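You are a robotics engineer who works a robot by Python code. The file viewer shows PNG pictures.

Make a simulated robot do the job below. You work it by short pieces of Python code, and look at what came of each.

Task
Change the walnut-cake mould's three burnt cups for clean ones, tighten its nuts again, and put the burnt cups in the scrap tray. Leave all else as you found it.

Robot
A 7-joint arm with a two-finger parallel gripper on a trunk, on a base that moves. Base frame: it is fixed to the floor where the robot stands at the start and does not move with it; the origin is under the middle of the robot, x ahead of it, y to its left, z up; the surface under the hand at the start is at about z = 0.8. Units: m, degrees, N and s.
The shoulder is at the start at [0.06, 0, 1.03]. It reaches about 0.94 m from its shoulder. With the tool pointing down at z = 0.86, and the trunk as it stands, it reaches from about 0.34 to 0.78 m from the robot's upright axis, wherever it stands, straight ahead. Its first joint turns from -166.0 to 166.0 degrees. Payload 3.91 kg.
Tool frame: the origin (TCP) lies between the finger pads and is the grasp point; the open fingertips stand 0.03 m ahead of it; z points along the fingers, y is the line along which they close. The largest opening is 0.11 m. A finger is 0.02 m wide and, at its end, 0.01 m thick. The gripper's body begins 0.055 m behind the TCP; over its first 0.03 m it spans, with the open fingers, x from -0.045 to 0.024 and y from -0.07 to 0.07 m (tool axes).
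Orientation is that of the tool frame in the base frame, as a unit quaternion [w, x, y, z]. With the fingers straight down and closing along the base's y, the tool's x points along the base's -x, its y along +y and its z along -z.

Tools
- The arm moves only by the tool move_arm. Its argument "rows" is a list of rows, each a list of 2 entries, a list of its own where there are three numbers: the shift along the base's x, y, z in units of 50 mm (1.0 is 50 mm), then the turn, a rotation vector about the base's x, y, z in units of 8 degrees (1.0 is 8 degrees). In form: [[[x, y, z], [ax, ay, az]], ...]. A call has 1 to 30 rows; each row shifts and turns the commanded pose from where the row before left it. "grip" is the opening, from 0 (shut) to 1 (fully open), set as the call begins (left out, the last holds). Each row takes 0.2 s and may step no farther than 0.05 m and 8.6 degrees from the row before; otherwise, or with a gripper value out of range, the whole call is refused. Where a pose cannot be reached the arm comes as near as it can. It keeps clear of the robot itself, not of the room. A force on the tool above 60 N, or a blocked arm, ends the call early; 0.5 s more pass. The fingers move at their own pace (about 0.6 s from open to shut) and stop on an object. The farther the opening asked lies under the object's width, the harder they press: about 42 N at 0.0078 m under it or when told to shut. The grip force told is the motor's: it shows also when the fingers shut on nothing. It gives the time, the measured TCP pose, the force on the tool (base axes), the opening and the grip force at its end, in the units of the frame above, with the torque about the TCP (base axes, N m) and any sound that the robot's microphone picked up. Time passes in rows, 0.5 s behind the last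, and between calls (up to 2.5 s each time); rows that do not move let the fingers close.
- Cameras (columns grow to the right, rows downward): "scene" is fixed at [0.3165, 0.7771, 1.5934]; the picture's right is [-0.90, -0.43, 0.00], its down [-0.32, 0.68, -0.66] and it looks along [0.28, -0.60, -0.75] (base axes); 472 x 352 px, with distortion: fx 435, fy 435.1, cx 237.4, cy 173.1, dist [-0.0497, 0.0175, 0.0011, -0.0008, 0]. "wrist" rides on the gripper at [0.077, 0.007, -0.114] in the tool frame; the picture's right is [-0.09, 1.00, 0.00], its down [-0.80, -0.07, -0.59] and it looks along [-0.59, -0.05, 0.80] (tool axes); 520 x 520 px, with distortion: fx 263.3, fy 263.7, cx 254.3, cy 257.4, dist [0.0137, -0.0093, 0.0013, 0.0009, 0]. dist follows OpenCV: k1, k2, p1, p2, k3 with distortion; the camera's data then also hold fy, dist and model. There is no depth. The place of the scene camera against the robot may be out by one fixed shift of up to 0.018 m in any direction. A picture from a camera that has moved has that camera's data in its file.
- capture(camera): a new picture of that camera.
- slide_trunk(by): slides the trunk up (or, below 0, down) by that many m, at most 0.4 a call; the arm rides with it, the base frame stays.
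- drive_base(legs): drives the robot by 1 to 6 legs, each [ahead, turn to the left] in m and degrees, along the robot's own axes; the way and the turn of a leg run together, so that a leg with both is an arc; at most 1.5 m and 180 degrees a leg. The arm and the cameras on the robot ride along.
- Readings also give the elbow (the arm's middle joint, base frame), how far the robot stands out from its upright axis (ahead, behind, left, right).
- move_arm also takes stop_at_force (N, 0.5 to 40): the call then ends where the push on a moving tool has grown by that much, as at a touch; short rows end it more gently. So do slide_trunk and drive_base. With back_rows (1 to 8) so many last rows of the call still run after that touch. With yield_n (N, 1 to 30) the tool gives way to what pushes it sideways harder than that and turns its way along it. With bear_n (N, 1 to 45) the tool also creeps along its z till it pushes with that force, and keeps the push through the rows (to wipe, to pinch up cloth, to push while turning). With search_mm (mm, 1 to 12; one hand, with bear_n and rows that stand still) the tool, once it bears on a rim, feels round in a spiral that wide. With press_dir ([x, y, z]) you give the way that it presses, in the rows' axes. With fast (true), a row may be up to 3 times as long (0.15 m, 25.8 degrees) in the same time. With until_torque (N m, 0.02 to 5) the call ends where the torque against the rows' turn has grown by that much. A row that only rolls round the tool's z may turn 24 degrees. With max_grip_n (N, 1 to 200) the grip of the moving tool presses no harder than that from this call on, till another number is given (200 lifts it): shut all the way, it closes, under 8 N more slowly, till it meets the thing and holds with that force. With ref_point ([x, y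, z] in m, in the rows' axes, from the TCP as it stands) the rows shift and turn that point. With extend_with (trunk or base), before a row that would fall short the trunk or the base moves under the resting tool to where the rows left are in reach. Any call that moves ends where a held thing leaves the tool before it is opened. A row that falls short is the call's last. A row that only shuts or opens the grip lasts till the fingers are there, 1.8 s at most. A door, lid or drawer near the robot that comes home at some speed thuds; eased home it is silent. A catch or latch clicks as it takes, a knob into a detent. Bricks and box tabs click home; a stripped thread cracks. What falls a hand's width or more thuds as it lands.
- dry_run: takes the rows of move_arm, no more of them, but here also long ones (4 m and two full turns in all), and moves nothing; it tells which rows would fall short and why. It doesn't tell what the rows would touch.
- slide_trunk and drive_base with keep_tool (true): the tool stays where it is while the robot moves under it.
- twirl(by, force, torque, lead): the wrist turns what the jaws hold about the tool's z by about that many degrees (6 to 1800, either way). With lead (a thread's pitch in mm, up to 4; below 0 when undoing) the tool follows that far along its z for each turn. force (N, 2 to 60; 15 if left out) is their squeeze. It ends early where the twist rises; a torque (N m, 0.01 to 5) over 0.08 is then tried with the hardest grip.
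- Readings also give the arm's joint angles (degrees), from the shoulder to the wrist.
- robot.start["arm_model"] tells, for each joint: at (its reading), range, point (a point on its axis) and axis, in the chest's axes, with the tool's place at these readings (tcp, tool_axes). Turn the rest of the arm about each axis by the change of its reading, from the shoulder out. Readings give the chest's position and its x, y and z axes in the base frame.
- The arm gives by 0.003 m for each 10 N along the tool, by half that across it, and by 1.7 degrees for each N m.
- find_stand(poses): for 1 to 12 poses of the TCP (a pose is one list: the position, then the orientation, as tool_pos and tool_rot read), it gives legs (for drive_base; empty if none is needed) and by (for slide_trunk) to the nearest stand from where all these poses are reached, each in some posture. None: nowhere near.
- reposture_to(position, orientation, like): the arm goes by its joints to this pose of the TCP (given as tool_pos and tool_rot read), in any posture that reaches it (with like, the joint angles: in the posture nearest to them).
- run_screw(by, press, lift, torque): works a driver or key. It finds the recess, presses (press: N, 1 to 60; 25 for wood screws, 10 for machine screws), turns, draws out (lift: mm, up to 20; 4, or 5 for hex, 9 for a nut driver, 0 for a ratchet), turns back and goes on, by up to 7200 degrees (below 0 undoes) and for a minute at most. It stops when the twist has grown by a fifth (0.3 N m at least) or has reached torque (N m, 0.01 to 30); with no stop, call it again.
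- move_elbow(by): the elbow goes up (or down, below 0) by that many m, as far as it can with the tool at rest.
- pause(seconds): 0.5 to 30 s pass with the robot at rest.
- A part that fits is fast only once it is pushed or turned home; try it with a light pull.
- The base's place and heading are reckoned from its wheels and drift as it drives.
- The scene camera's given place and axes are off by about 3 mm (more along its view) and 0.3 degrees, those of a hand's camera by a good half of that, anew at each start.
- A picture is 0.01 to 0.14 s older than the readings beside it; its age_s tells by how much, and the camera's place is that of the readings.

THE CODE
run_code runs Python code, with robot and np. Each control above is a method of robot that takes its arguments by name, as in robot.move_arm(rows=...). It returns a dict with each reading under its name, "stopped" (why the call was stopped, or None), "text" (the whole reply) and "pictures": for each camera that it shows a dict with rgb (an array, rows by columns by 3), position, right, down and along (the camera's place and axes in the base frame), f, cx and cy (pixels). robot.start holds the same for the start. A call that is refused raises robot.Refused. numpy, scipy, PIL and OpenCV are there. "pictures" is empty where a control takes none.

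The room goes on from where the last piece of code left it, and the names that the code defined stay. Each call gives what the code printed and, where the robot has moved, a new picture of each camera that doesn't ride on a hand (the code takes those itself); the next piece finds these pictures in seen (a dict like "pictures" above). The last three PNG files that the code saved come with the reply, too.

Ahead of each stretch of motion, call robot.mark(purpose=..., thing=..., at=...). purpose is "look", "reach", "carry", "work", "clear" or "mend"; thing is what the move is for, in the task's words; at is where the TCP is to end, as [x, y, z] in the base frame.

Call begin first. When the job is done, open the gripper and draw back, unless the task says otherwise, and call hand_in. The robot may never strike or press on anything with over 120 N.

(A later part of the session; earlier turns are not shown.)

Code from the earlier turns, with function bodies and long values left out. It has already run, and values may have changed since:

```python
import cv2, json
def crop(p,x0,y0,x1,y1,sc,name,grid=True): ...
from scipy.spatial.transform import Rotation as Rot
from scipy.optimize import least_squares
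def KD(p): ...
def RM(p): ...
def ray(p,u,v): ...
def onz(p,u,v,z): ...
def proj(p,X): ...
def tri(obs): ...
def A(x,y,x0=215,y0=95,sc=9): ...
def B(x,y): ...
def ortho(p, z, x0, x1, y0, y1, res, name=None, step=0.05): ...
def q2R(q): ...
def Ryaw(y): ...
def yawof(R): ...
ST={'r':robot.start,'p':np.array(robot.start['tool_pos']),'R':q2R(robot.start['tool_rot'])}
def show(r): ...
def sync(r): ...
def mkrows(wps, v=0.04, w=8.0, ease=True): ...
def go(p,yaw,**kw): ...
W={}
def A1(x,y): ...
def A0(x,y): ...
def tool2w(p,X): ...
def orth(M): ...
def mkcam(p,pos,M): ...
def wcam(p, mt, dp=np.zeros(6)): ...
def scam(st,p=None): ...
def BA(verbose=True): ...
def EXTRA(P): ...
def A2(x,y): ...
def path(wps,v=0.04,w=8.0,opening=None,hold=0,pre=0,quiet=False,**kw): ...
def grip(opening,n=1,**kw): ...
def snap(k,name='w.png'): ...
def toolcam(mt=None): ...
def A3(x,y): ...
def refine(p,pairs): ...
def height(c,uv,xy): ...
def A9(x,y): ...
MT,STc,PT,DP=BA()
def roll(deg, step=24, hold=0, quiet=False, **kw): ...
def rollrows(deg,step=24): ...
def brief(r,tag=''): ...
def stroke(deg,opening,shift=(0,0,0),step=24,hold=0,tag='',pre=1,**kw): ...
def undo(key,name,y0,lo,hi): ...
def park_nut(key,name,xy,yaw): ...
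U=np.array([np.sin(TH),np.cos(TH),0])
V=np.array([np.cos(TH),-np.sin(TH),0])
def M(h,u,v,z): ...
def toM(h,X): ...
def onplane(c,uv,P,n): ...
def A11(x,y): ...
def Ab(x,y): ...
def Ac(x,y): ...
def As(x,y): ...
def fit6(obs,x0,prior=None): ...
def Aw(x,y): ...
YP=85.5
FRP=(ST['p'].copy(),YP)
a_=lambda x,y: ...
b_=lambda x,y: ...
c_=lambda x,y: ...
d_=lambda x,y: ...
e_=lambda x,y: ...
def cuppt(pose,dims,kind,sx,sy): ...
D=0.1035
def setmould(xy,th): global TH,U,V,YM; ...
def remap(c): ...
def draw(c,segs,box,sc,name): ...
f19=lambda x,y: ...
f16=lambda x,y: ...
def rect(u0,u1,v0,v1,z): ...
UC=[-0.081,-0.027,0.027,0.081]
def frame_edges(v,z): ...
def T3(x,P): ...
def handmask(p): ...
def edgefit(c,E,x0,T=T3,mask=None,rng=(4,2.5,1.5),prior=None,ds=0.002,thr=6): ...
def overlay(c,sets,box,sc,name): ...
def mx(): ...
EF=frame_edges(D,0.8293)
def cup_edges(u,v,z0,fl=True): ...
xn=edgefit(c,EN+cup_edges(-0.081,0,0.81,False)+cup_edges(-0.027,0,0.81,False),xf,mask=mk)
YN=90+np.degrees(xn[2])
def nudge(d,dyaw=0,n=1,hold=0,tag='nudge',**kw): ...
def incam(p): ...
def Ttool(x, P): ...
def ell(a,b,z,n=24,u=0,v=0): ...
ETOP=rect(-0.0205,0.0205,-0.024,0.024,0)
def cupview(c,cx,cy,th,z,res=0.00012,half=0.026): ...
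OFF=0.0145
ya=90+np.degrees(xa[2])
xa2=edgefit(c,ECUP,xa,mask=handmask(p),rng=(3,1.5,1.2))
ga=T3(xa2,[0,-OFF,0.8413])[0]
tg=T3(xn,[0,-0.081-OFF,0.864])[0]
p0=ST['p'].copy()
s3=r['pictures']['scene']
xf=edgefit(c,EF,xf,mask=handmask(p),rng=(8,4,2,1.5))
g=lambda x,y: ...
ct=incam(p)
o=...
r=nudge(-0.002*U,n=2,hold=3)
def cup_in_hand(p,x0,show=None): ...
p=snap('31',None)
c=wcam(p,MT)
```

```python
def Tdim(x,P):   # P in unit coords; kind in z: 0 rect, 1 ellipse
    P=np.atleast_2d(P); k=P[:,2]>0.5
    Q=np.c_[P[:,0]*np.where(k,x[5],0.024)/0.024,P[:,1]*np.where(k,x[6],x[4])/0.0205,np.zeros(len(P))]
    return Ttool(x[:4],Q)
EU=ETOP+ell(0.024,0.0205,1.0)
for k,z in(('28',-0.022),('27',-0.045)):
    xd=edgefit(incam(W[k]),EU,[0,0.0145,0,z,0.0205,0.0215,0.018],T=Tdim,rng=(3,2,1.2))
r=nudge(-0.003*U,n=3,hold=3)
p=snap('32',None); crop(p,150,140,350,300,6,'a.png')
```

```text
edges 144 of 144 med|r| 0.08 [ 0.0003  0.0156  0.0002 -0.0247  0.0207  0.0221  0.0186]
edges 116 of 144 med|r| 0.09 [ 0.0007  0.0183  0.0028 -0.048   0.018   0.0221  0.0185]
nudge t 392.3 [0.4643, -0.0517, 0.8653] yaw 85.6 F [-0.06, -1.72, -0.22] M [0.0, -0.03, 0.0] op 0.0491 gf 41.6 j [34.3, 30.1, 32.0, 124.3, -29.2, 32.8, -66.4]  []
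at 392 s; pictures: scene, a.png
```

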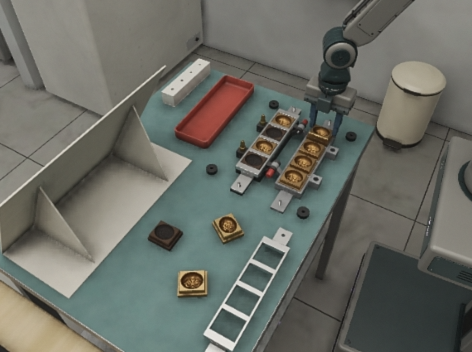

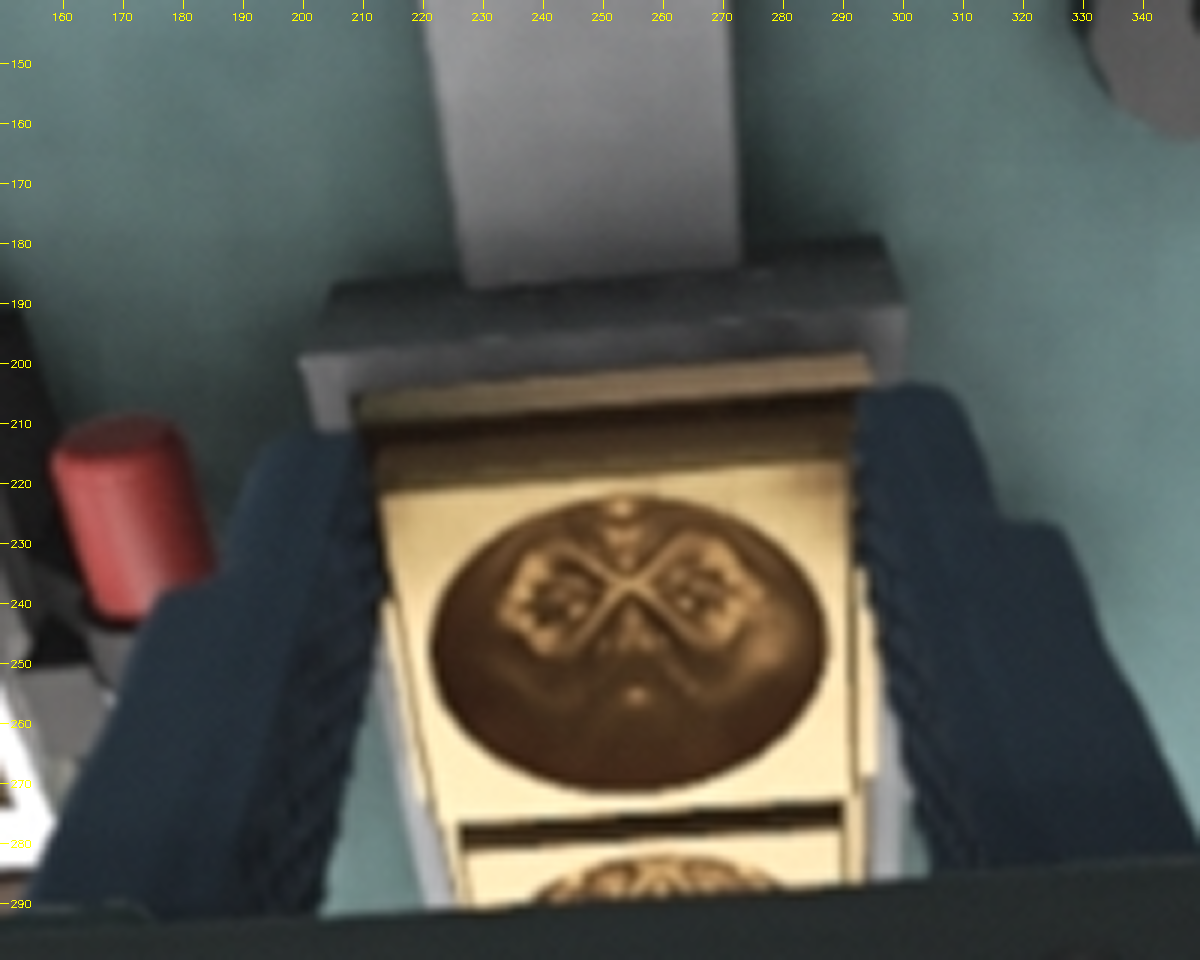

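```python
ETOP=rect(-0.0207,0.0207,-0.024,0.024,0); ERIM=ell(0.0221,0.0186,0)
def cup_in_hand(p,x0,show=None,sides=False):
    ct=incam(p); E=([ETOP[0],ETOP[2]] if not sides else ETOP)+ERIM
    x=edgefit(ct,E,x0,T=Ttool,rng=(3,2,1.2),thr=3)
    if show: overlay(ct,[(ETOP+ERIM,x,Ttool,(255,0,0))],(150,140,350,300),6,show)
    return x
xc=cup_in_hand(W['32'],o.x,'a.png'); print(np.degrees(xc[4]))
xr=cup_in_hand(W['24'],[0,0.0145,0,-0.0247],'b.png')
EN=rect(-0.1115,0.1115,-0.0332,0.0332,0.818)[:1]+[e for i,e in enumerate(rect(-0.1675,-0.1125,-0.016,0.016,0.8055)) if i!=2]+[(np.array([s_*0.0332,-0.1115,0.818]),np.array([s_*0.0332,-0.1,0.818])) for s_ in(-1,1)]
def rel(p,xc,E,x0):
    c=wcam(p,MT); xb=edgefit(c,E,x0,mask=handmask(p),rng=(5,3,1.5),thr=3)
    def loc(P):
        X=tool2w(c,Ttool(xc,P)); d=X[:,:2]-xb[:2]; c_,s_=np.cos(xb[2]),np.sin(xb[2]); return np.c_[c_*d[:,0]+s_*d[:,1],-s_*d[:,0]+c_*d[:,1],X[:,2]]
    a=loc(np.array([[0,0,0],[0,0.01,0],[0,-0.0247,-0.0195],[0,0.0247,-0.0195]]))
    print('top centre (v,u,z)',a[0],'yaw',np.degrees(np.arctan2(-(a[1]-a[0])[0],(a[1]-a[0])[1])),'bottom edges',a[2],a[3],'tool',c['tp']); return xb,a
xb,a=rel(W['24'],xr,EN,xn); xb,a=rel(W['32'],xc,EN,xn)
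xb,a=rel(W['24'],xr,EF,xn); xb,a=rel(W['32'],xc,EF,xn)
```

```text
edges 96 of 96 med|r| 0.08 [ 0.0003  0.019  -0.0014 -0.0303  0.1293]
7.406589244857179
edges 78 of 96 med|r| 0.20 [ 0.0003  0.0153  0.0008 -0.0254]
edges 107 of 107 med|r| 0.38 [ 0.4723  0.0472 -0.0688]
top centre (v,u,z) [ 0.0008 -0.0801  0.8274] yaw -0.15277963315420795 bottom edges [ 0.0007 -0.1047  0.8078] [ 0.0008 -0.0553  0.8081] tool [ 0.4661 -0.0481  0.8528]
edges 109 of 109 med|r| 0.62 [ 0.4718  0.0481 -0.0736]
top centre (v,u,z) [-0.0001 -0.0808  0.835 ] yaw -0.18928536078615069 bottom edges [-0.0002 -0.1028  0.8125] [ 0.     -0.0538  0.8189] tool [ 0.4639 -0.0515  0.8653]
edges 186 of 186 med|r| 0.13 [ 0.4727  0.0479 -0.0767]
top centre (v,u,z) [ 0.001  -0.0809  0.8274] yaw 0.2999674843987406 bottom edges [ 0.0012 -0.1055  0.8078] [ 0.0009 -0.0561  0.8081] tool [ 0.4661 -0.0481  0.8528]
edges 193 of 193 med|r| 0.13 [ 0.4713  0.0462 -0.0712]
top centre (v,u,z) [ 0.0001 -0.0789  0.835 ] yaw -0.32548465870845833 bottom edges [ 0.     -0.1009  0.8125] [ 0.0003 -0.0519  0.8189] tool [ 0.4639 -0.0515  0.8653]
at 392 s; pictures: a.png, b.png
```

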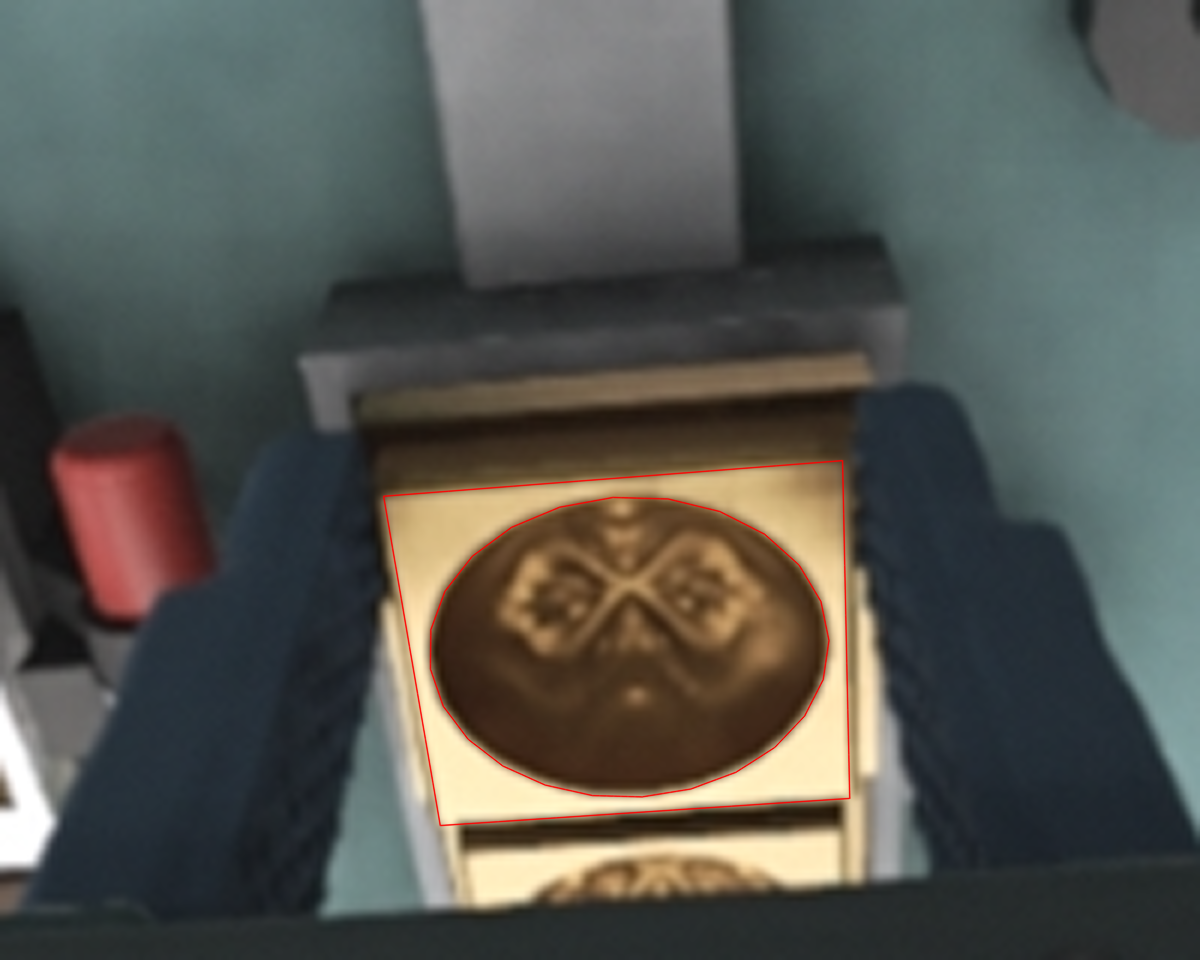

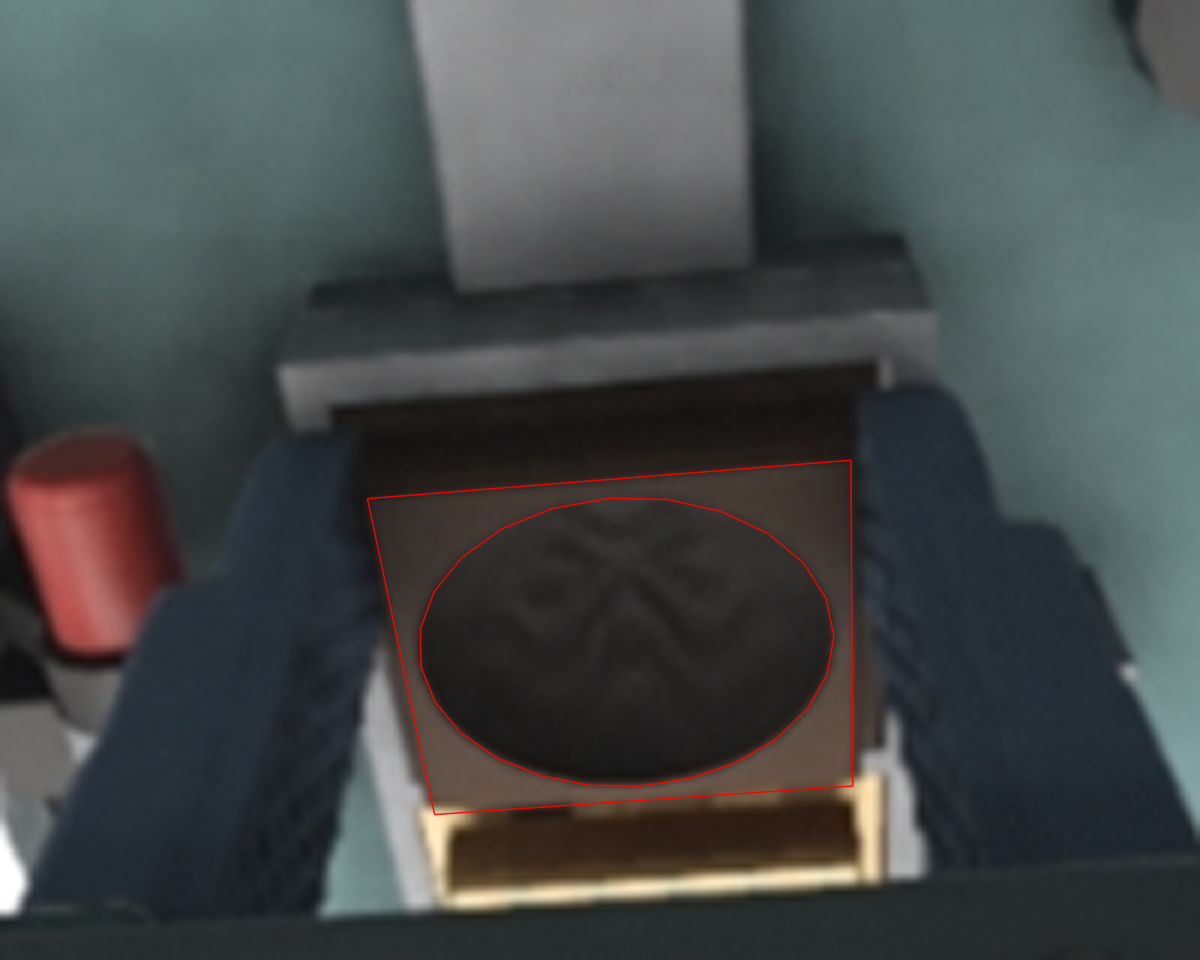

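```python
c=wcam(W['32'],MT); ST['p']=c['tp'].copy(); ST['R']=c['tR']
piv=tool2w(c,Ttool(xc,[0,-0.0247,-0.0195]))[0]
d=-0.0028*U+0.0006*V
r=nudge(d,n=3,hold=2,stop_at_force=6); piv=piv+(ST['p']-c['tp'])
wps=[]
for f in (0.33,0.66,1.0):
    Rr=Rot.from_rotvec(-V*xc[4]*f); wps.append((piv+Rr.apply(ST['p']-piv),Rr*ST['R']))
r=path(wps,v=0.003,w=2,stop_at_force=6,hold=2)
p=snap('33',None); xc=cup_in_hand(p,xc,'a.png'); xb,a=rel(p,xc,EN,xn); xb,a=rel(p,xc,EF,xn)
```

```text
nudge t 393.5 [0.4653, -0.0531, 0.863] yaw 85.7 F [0.45, 2.12, -1.69] M [0.1, -0.01, 0.07] op 0.0491 gf 41.7 j [34.8, 30.4, 32.1, 124.2, -29.1, 32.6, -67.1]  []
t 395.1 pos [0.466, -0.0477, 0.8632] yaw 85.9 z-axis [-0.0085 -0.1169 -0.9931] F [0.7, 3.5, -2.0] M [0.2, -0.04, -0.03] open 0.0491 gf 42.1 stop None
    mean force: [0.55, 3.49, -1.9]
    joint angles: [25.9, 29.2, 26.5, 124.2, -35.4, 34.6, -57.9]
    joints allow a turn about the tool's z of: [320.0, -140.0]
edges 96 of 96 med|r| 0.17 [ 0.0004  0.0191  0.0002 -0.0303  0.1294]
edges 107 of 107 med|r| 0.74 [ 0.472   0.0477 -0.0714]
top centre (v,u,z) [ 0.0008 -0.0805  0.8316] yaw -0.018471927600327412 bottom edges [ 0.0007 -0.105   0.8118] [ 0.0008 -0.0556  0.8124] tool [ 0.4656 -0.048   0.864 ]
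edges 184 of 184 med|r| 0.13 [ 0.4712  0.046  -0.0713]
top centre (v,u,z) [ 0.0014 -0.0788  0.8316] yaw -0.02126287562994542 bottom edges [ 0.0014 -0.1033  0.8118] [ 0.0014 -0.0539  0.8124] tool [ 0.4656 -0.048   0.864 ]
at 395 s; pictures: scene, a.png
```

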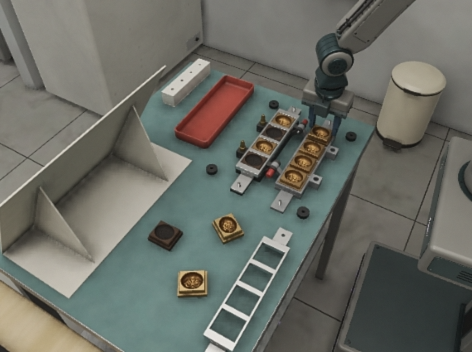

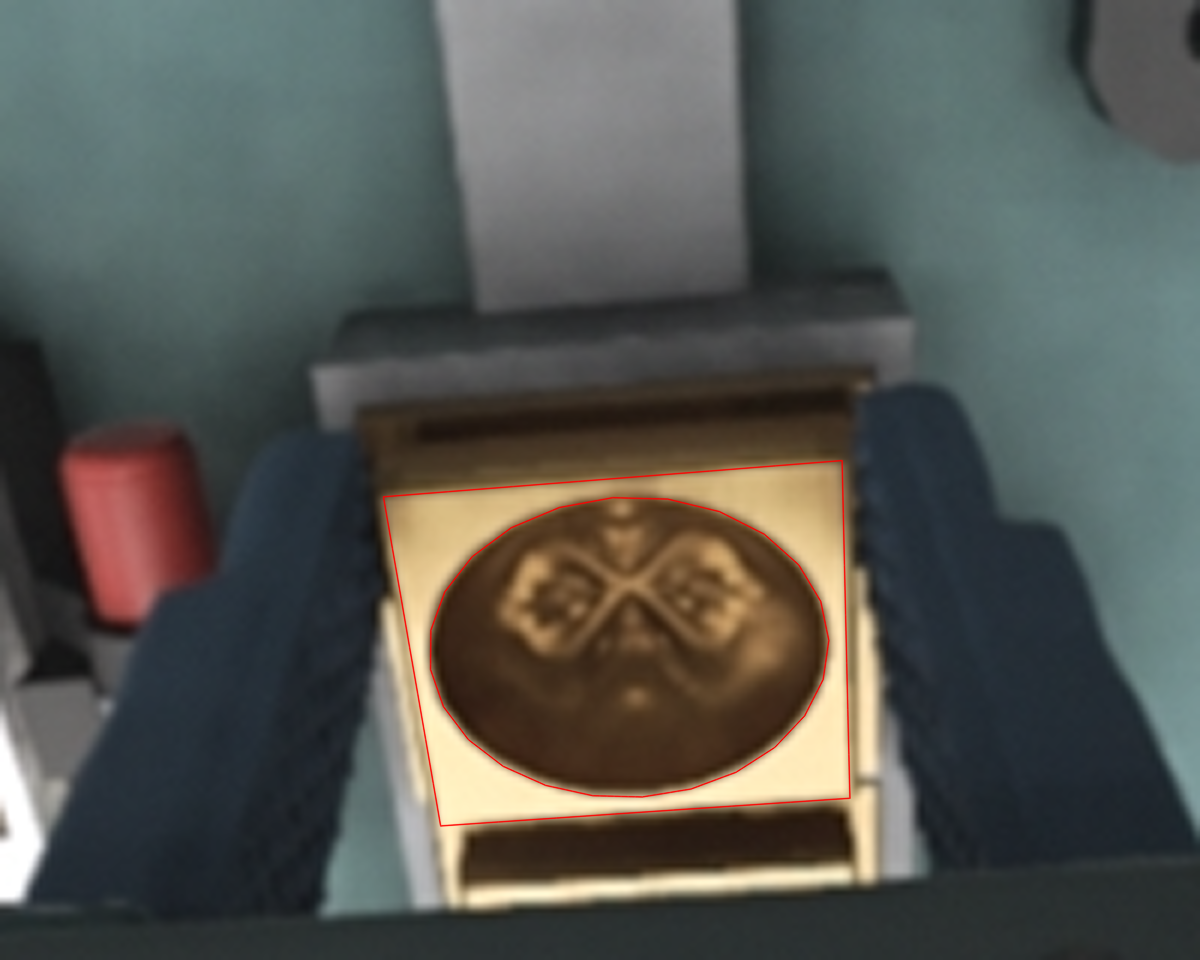

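```python
r=nudge(0.0008*U+[0,0,-0.007],n=5,stop_at_force=6)
p=snap('34',None); xc=cup_in_hand(p,xc,'a.png'); xb,a=rel(p,xc,EN,xn)
```

```text
nudge t 396.5 [0.4651, -0.048, 0.858] yaw 85.8 F [-0.4, 0.6, 2.2] M [0.09, -0.1, 0.01] op 0.0491 gf 41.7 j [24.9, 29.8, 25.6, 124.4, -36.5, 33.7, -56.6]  []
edges 96 of 96 med|r| 0.07 [ 0.0004  0.019  -0.0006 -0.0302  0.1247]
edges 107 of 107 med|r| 0.61 [ 0.4721  0.0472 -0.0712]
top centre (v,u,z) [ 0.0006 -0.08    0.8262] yaw -0.10307227174278935 bottom edges [ 0.0006 -0.1046  0.8066] [ 0.0007 -0.0552  0.8068] tool [ 0.4654 -0.0477  0.8585]
at 397 s; pictures: scene, a.png
```

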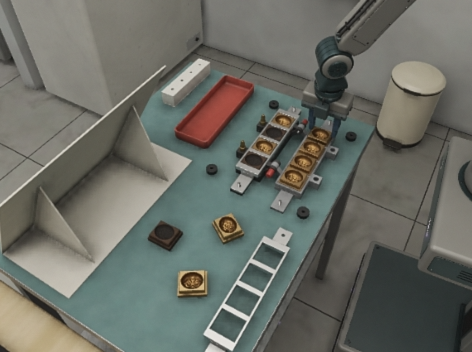

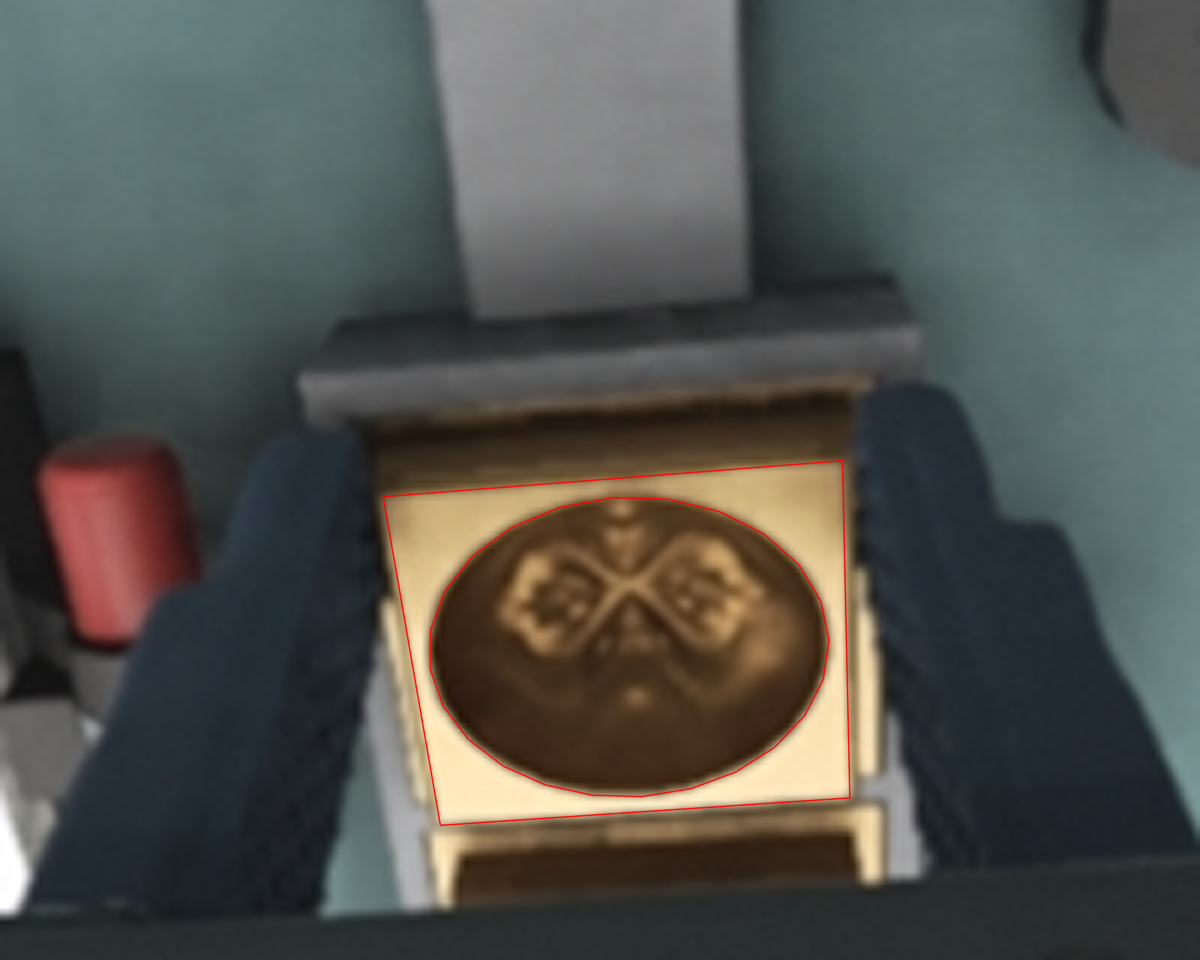

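```python
robot.mark(purpose='clear',thing='first clean cup',at=[0.465,-0.048,0.885])
grip(0.056)
p0=ST['p'].copy()
go(p0+[0,0,0.022],YN,v=0.015,w=5,quiet=True)
p=snap('35',None); crop(p,150,140,350,300,6,'a.png'); c=wcam(p,MT)
xn2=edgefit(c,EN,xn,mask=handmask(p)); edgefit(c,rect(-0.1017,-0.0603,-0.024,0.024,0.8275)+ell(0.0221,0.0186,0.8275,u=-0.081),np.r_[xn2,0],rng=(3,2,1.2))
robot.mark(purpose='reach',thing='near retaining frame',at=[*FRP[0][:2],0.847])
path([(p0+[0,0.04,0.04],YN),([0.457,0.38,0.895],YP),([*FRP[0][:2],0.872],YP)],v=0.048,opening=0.074)
p=snap('36',None); c=wcam(p,MT)
EFR=frame_edges(0,0)
xp=edgefit(c,EFR,[*FRP[0][:2],np.radians(YP-90),0.8215],mask=handmask(p),rng=(6,3,1.5))
overlay(c,[(EFR,xp,T3,(255,0,0))],(100,0,400,300),4,'b.png')
```

```text
t 397.3 pos [0.4649, -0.0482, 0.8559] yaw 85.9 z-axis [-0.0115 -0.1224 -0.9924] F [0.0, 0.1, 0.7] M [0.0, -0.02, 0.01] open 0.0563 gf 0.1 stop None
    mean force: [0.25, 0.3, 0.94]
    joint angles: [24.6, 30.1, 25.4, 124.4, -36.7, 33.9, -56.4]
    joints allow a turn about the tool's z of: [320.0, -140.0]
edges 113 of 113 med|r| 0.50 [ 0.4717  0.0474 -0.0715]
edges 133 of 136 med|r| 0.08 [ 0.4723  0.0487 -0.0732 -0.0017]
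t 401.0 pos [0.4571, 0.4184, 0.8711] yaw 85.5 z-axis [ 0.0028 -0.0001 -1.    ] F [-0.4, 0.3, -0.3] M [0.02, 0.0, 0.01] open 0.0741 gf 0.1 stop None
    joint angles: [-25.8, 48.1, 32.0, 87.9, -29.8, 52.7, -18.0]
    joints allow a turn about the tool's z of: [250.0, -170.0]
edges 508 of 508 med|r| 0.26 [ 0.4571  0.4193 -0.0724  0.8204]
at 401 s; pictures: scene, a.png, b.png
```

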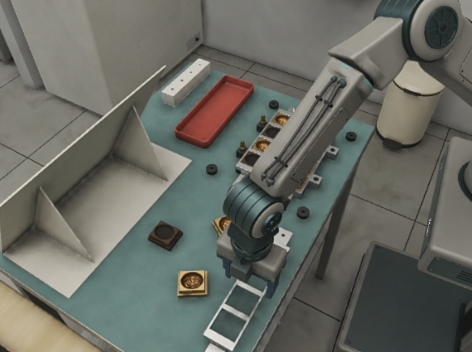

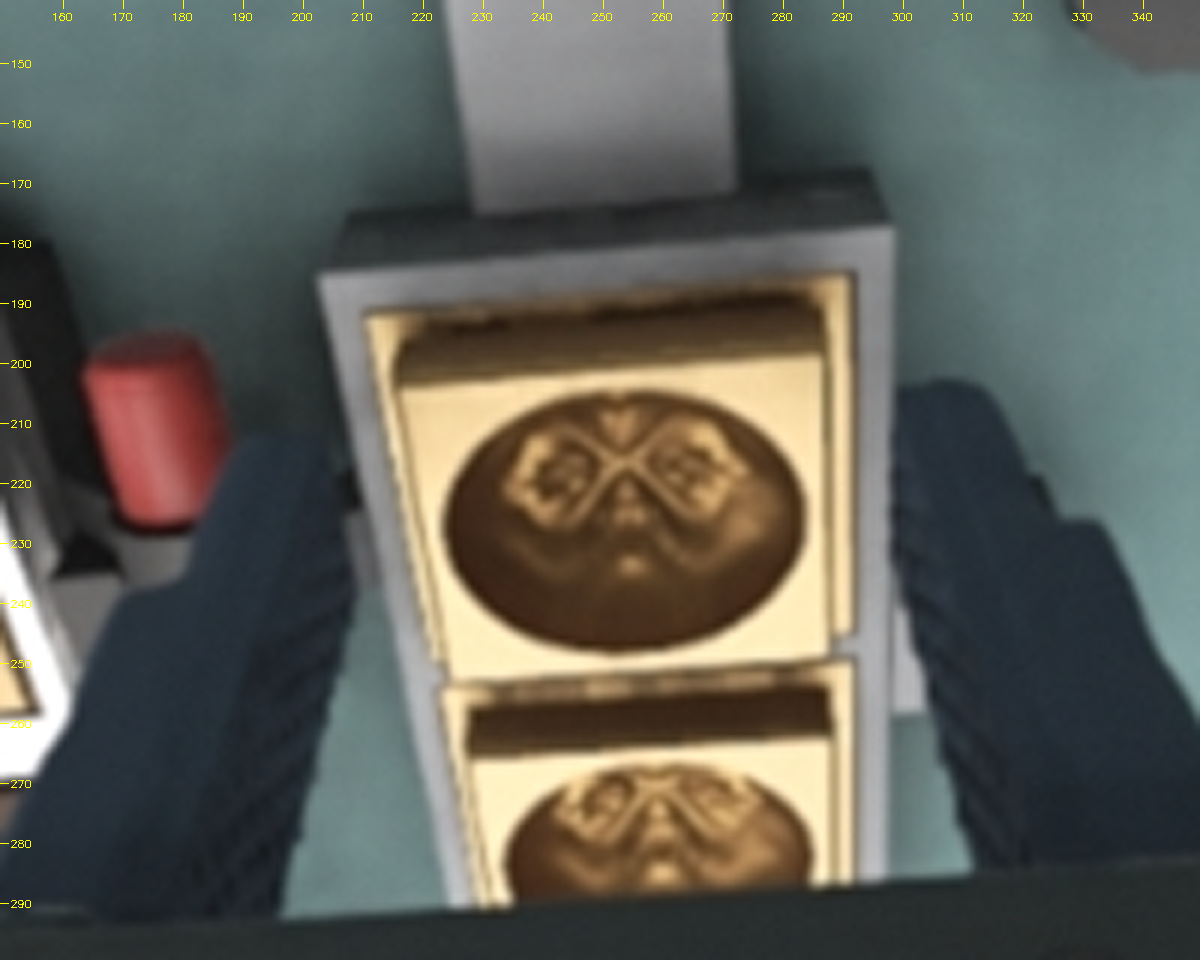

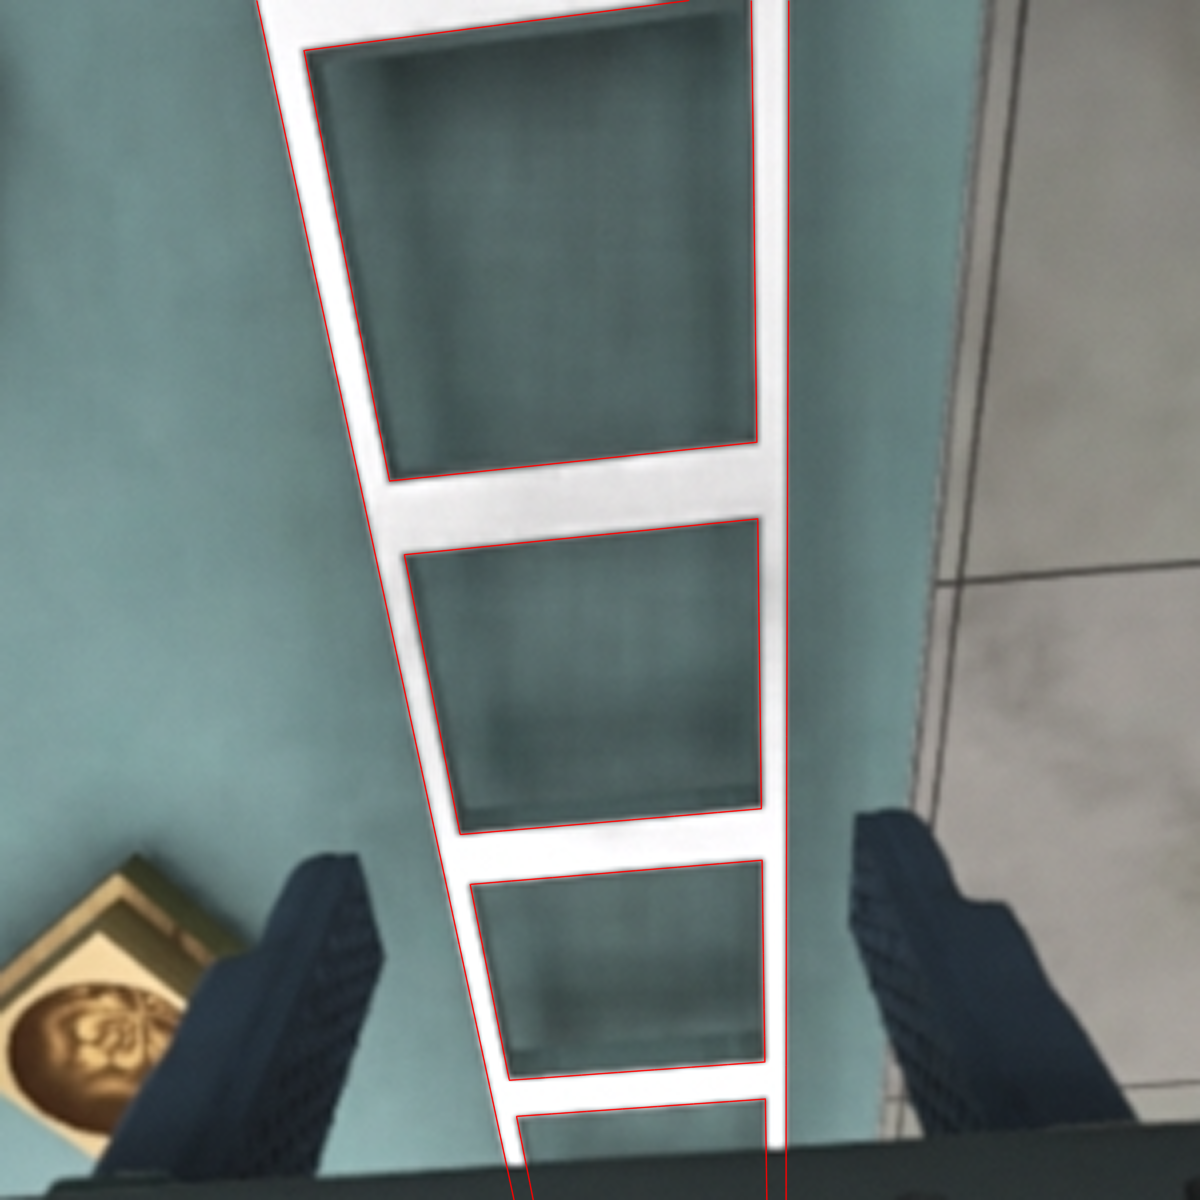

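```python
ST['p']=0.5*(ST['p']+c['tp']); yp=90+np.degrees(xp[2])
r=go([xp[0],xp[1],0.8462],yp,v=0.015,stop_at_force=5,quiet=True); brief(r,'down')
r=grip(0,n=2); p=snap('37',None)
xh=edgefit(incam(p),EFR,[0,0,0,-0.025,0,0],T=Ttool,mask=handmask(p),rng=(5,3,1.5))
assert 0.056<r['opening']<0.061
XN=np.array([0.4721,0.0474,-0.0718]); YN=90+np.degrees(XN[2])
robot.mark(purpose='carry',thing='near retaining frame',at=[XN[0],XN[1],0.854])
p0=ST['p'].copy(); tg=np.r_[XN[:2],0.877]
path([(p0+[0,0,0.03],yp),(p0+[0,-0.025,0.056],yp),(tg+[0,0.025,0.028],YN),(tg+[0,0,0.014],YN),(tg,YN)],v=0.04,hold=2)
p=snap('38')
xh=edgefit(incam(p),EFR,xh,T=Ttool,mask=handmask(p),rng=(3,1.5))
```

```text
down t 402.5 [0.4561, 0.4218, 0.8468] yaw 85.5 F [-0.2, 0.5, -0.8] M [0.05, -0.01, -0.02] op 0.0741 gf 0.1 j [-26.9, 50.4, 30.8, 87.8, -30.9, 50.4, -17.1]  []
t 403.5 pos [0.4562, 0.4216, 0.8466] yaw 85.7 z-axis [-0.0029 -0.0027 -1.    ] F [-1.1, -0.6, 0.5] M [-0.01, -0.01, 0.01] open 0.0587 gf 41.8 stop None
    mean force: [-0.01, -0.24, 0.26]
    joint angles: [-26.8, 50.5, 30.8, 87.6, -30.7, 50.8, -17.3]
    joints allow a turn about the tool's z of: [250.0, -170.0]
edges 373 of 392 med|r| 0.43 [ 0.0001 -0.0012  0.0052 -0.0258  0.0077 -0.0137]
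t 406.4 pos [0.4729, 0.048, 0.8778] yaw 85.7 z-axis [-0.0029 -0.0027 -1.    ] F [-0.5, 0.4, -2.2] M [0.01, 0.04, 0.03] open 0.0587 gf 41.8 stop None
    mean force: [0.49, -0.07, -1.57]
    joint angles: [20.8, 29.5, 33.0, 122.2, -27.6, 35.8, -53.9]
    joints allow a turn about the tool's z of: [310.0, -150.0]
edges 391 of 394 med|r| 0.34 [ 0.0002 -0.0012  0.0046 -0.0258  0.0035 -0.0088]
at 406 s; pictures: scene, w.png
```

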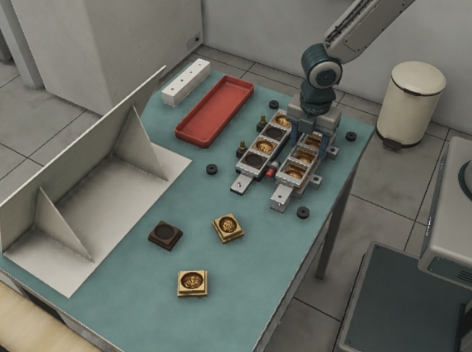

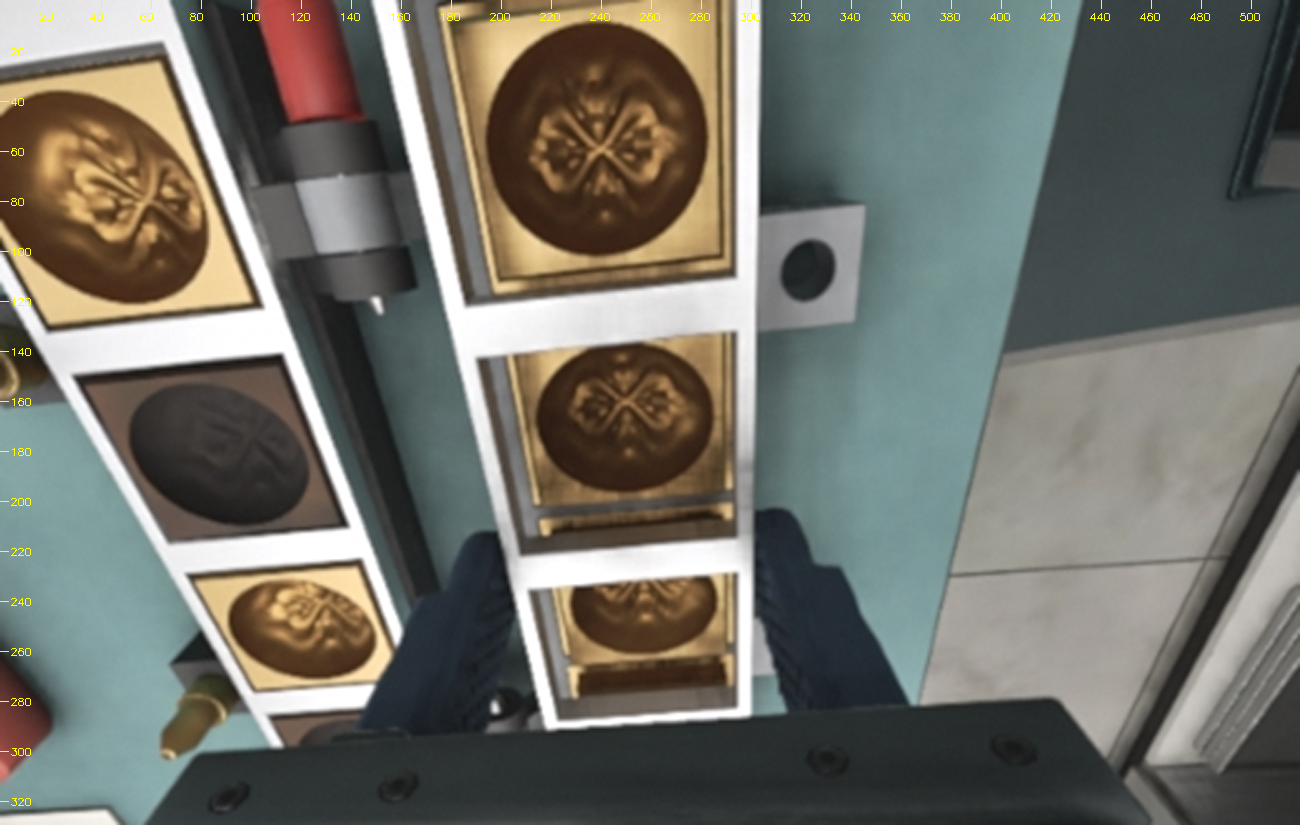

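```python
def framemask(p,xh):
    m=handmask(p); ct=incam(p); fm=np.zeros((520,520),'u1')
    def poly(u0,u1,v0,v1,z): return proj(ct,Ttool(xh,np.array([(v0,u0,z),(v1,u0,z),(v1,u1,z),(v0,u1,z)]))).astype(np.int32)
    for z in(0,-0.01): cv2.fillConvexPoly(fm,poly(-0.1178,0.1178,-0.031,0.031,z),1)
    for u in UC:
        a=np.zeros_like(fm);b=np.zeros_like(fm); cv2.fillConvexPoly(a,poly(u-0.021,u+0.021,-0.0245,0.0245,0),1); cv2.fillConvexPoly(b,poly(u-0.021,u+0.021,-0.0245,0.0245,-0.01),1); fm[(a&b)>0]=0
    return m&(1-fm)
def relframe(p,xh,x0,vh=0.0,name='a.png'):
    c=wcam(p,MT); m=framemask(p,xh)
    E=[e for u in UC[:3] for e in ell(0.0221,0.0186,0.8275,u=u,v=vh)]
    xb=edgefit(c,E,np.r_[x0[:3],0],mask=m,rng=(4,2,1.2),prior=lambda x:[x[3]/0.0005])
    out=[]
    def loc(xb,P):
        X=tool2w(c,Ttool(xh,P)); d=X[:,:2]-xb[:2]; c_,s_=np.cos(xb[2]),np.sin(xb[2]); return np.c_[c_*d[:,0]+s_*d[:,1]-vh,-s_*d[:,0]+c_*d[:,1],X[:,2]]
    P=np.array([[0,-0.1518,-0.022],[0,0,0],[0,0.1518,-0.022]]); a=loc(xb,P)-np.c_[P[:,:2],np.zeros(3)]; print('by cups: (dv,du,z) right hole, middle, left hole\n',a)
    vo=D-vh; xo=edgefit(c,frame_edges(vo,0.8293),np.r_[x0[:3],0],mask=m,rng=(5,2,1.2),prior=lambda x:[x[3]/0.0005]); b=loc(xo,P)-np.c_[P[:,:2],np.zeros(3)]; print('by other frame\n',b)
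    print('tool',c['tp'],yawof(c['tR']))
    overlay(c,[(E,xb,T3,(255,0,0)),(EFR,xh,lambda x,P:tool2w(c,Ttool(x,P)),(0,0,255))],(100,0,400,300),4,name)
    return a,b,xb
a,b,xb=relframe(W['38'],xh,XN)
crop(seen['scene'],255,105,345,220,10,'b.png')
```

```text
edges 120 of 120 med|r| 0.13 [ 0.4723  0.0462 -0.0707 -0.0001]
by cups: (dv,du,z) right hole, middle, left hole
 [[ 0.0014 -0.0006  0.8301]
 [ 0.0013 -0.0006  0.852 ]
 [ 0.0014 -0.0006  0.8299]]
edges 400 of 400 med|r| 0.17 [ 0.4715  0.0451 -0.0706 -0.0003]
by other frame
 [[0.0022 0.0005 0.8301]
 [0.0021 0.0006 0.852 ]
 [0.0022 0.0005 0.8299]]
tool [0.4735 0.0469 0.8778] 85.68203621906764
at 406 s; pictures: a.png, b.png
```

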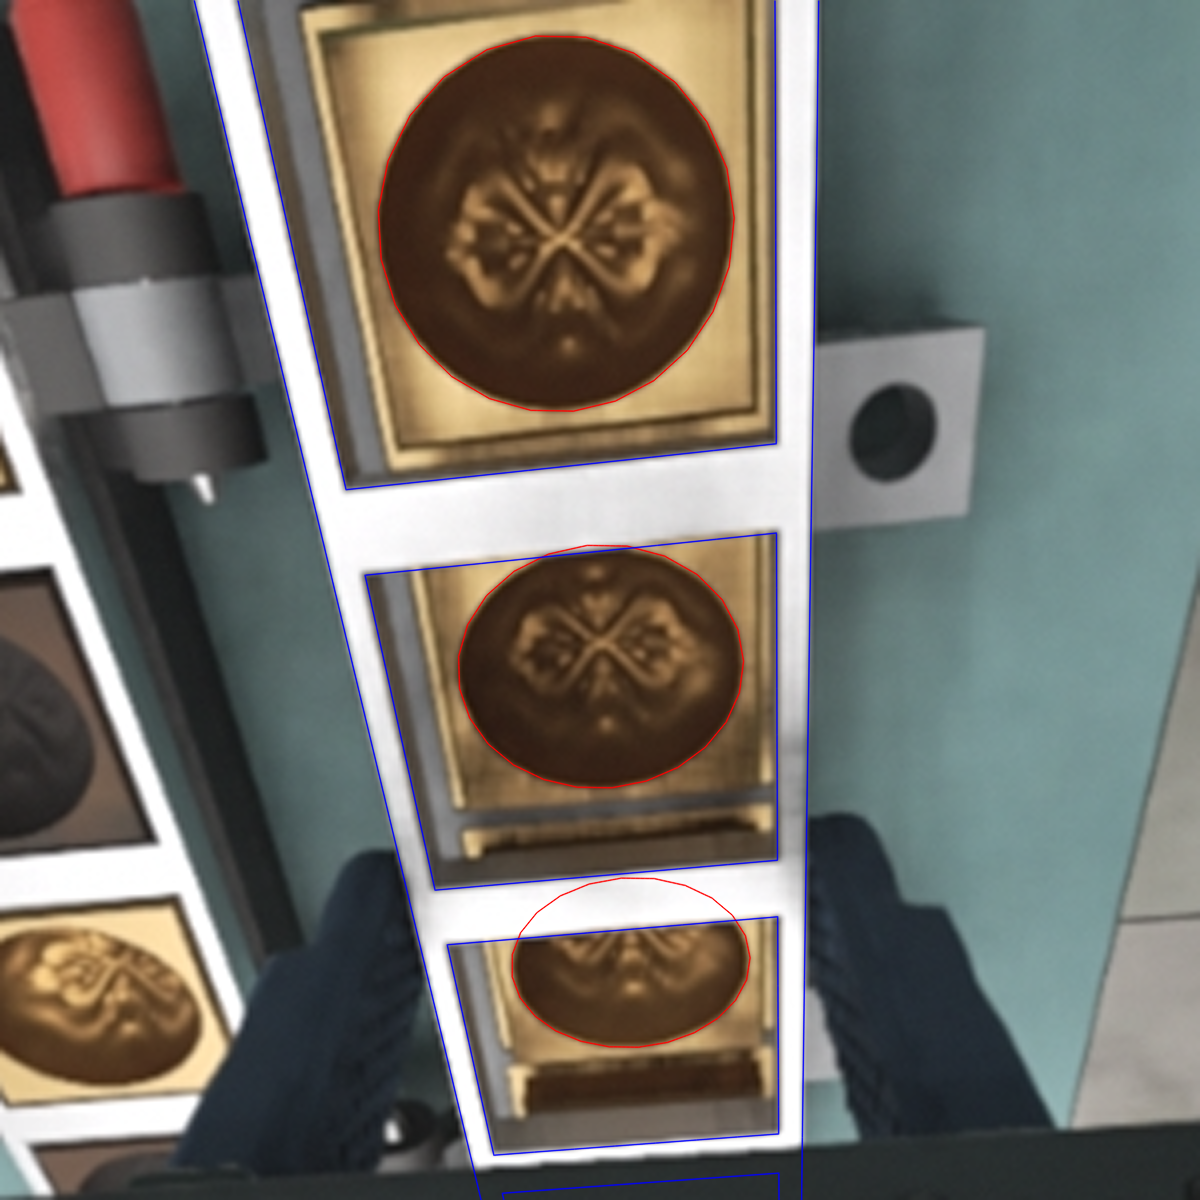

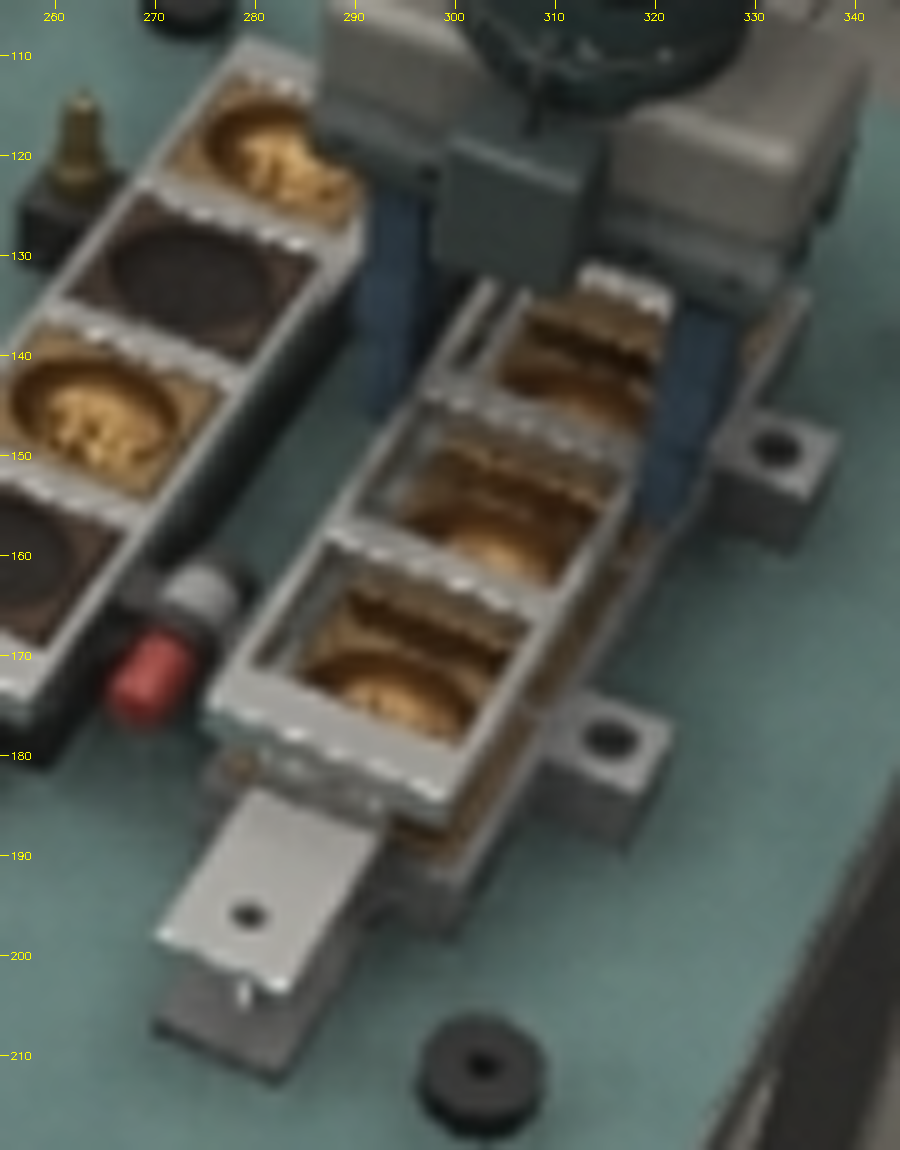

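```python
r=nudge(-0.0012*V+0.0004*U+[0,0,-0.005],n=2,hold=1,stop_at_force=4)
p=snap('39',None); a,b,xb=relframe(p,xh,XN)
if np.abs(a[:,:2]).max()<0.0011 and r['stopped'] is None:
    r=nudge([0,0,-0.022],n=8,stop_at_force=5,tag='down')
    p=snap('40',None); xh2=edgefit(incam(p),EFR,xh,T=Ttool,mask=handmask(p),rng=(3,1.5)); a,b,xb=relframe(p,xh2,XN)
```

```text
nudge t 407.2 [0.4719, 0.0502, 0.8735] yaw 85.7 F [0.6, 0.6, -2.3] M [0.03, -0.01, 0.03] op 0.0587 gf 41.3 j [20.2, 29.9, 32.5, 122.6, -28.2, 35.1, -53.2]  []
edges 112 of 114 med|r| 0.17 [ 0.473   0.0472 -0.0698  0.0002]
by cups: (dv,du,z) right hole, middle, left hole
 [[-0.0004  0.0009  0.8253]
 [-0.0007  0.0009  0.8474]
 [-0.0007  0.0009  0.8254]]
edges 387 of 387 med|r| 0.17 [ 0.4721  0.0462 -0.0704 -0.0001]
by other frame
 [[0.0005 0.0019 0.8253]
 [0.0001 0.0019 0.8474]
 [0.     0.0019 0.8254]]
tool [0.4723 0.0494 0.8732] 85.78849105398537
down t 409.5 [0.4711, 0.0493, 0.8536] yaw 85.6 F [0.1, 0.1, -1.5] M [-0.01, -0.06, -0.03] op 0.0587 gf 41.9 j [18.4, 32.0, 30.4, 123.0, -30.2, 32.5, -51.3] stopped in row 8: the force on the tool changed by as much as was asked; the commanded pose now lies on the row's line, as far along as the tool got []
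edges 393 of 393 med|r| 0.39 [ 0.0002 -0.0013  0.004  -0.0257  0.0051 -0.0132]
edges 120 of 120 med|r| 0.38 [ 0.4722  0.0477 -0.0727  0.0001]
by cups: (dv,du,z) right hole, middle, left hole
 [[-0.0004  0.0006  0.806 ]
 [-0.0006  0.0005  0.8282]
 [-0.0004  0.0006  0.8064]]
edges 327 of 327 med|r| 0.18 [ 0.4721  0.0464 -0.0717 -0.001 ]
by other frame
 [[-0.0005  0.0018  0.806 ]
 [-0.0005  0.0018  0.8282]
 [-0.0002  0.0018  0.8064]]
tool [0.4717 0.0497 0.8539] 85.59501348876675
at 409 s; pictures: scene, a.png
```

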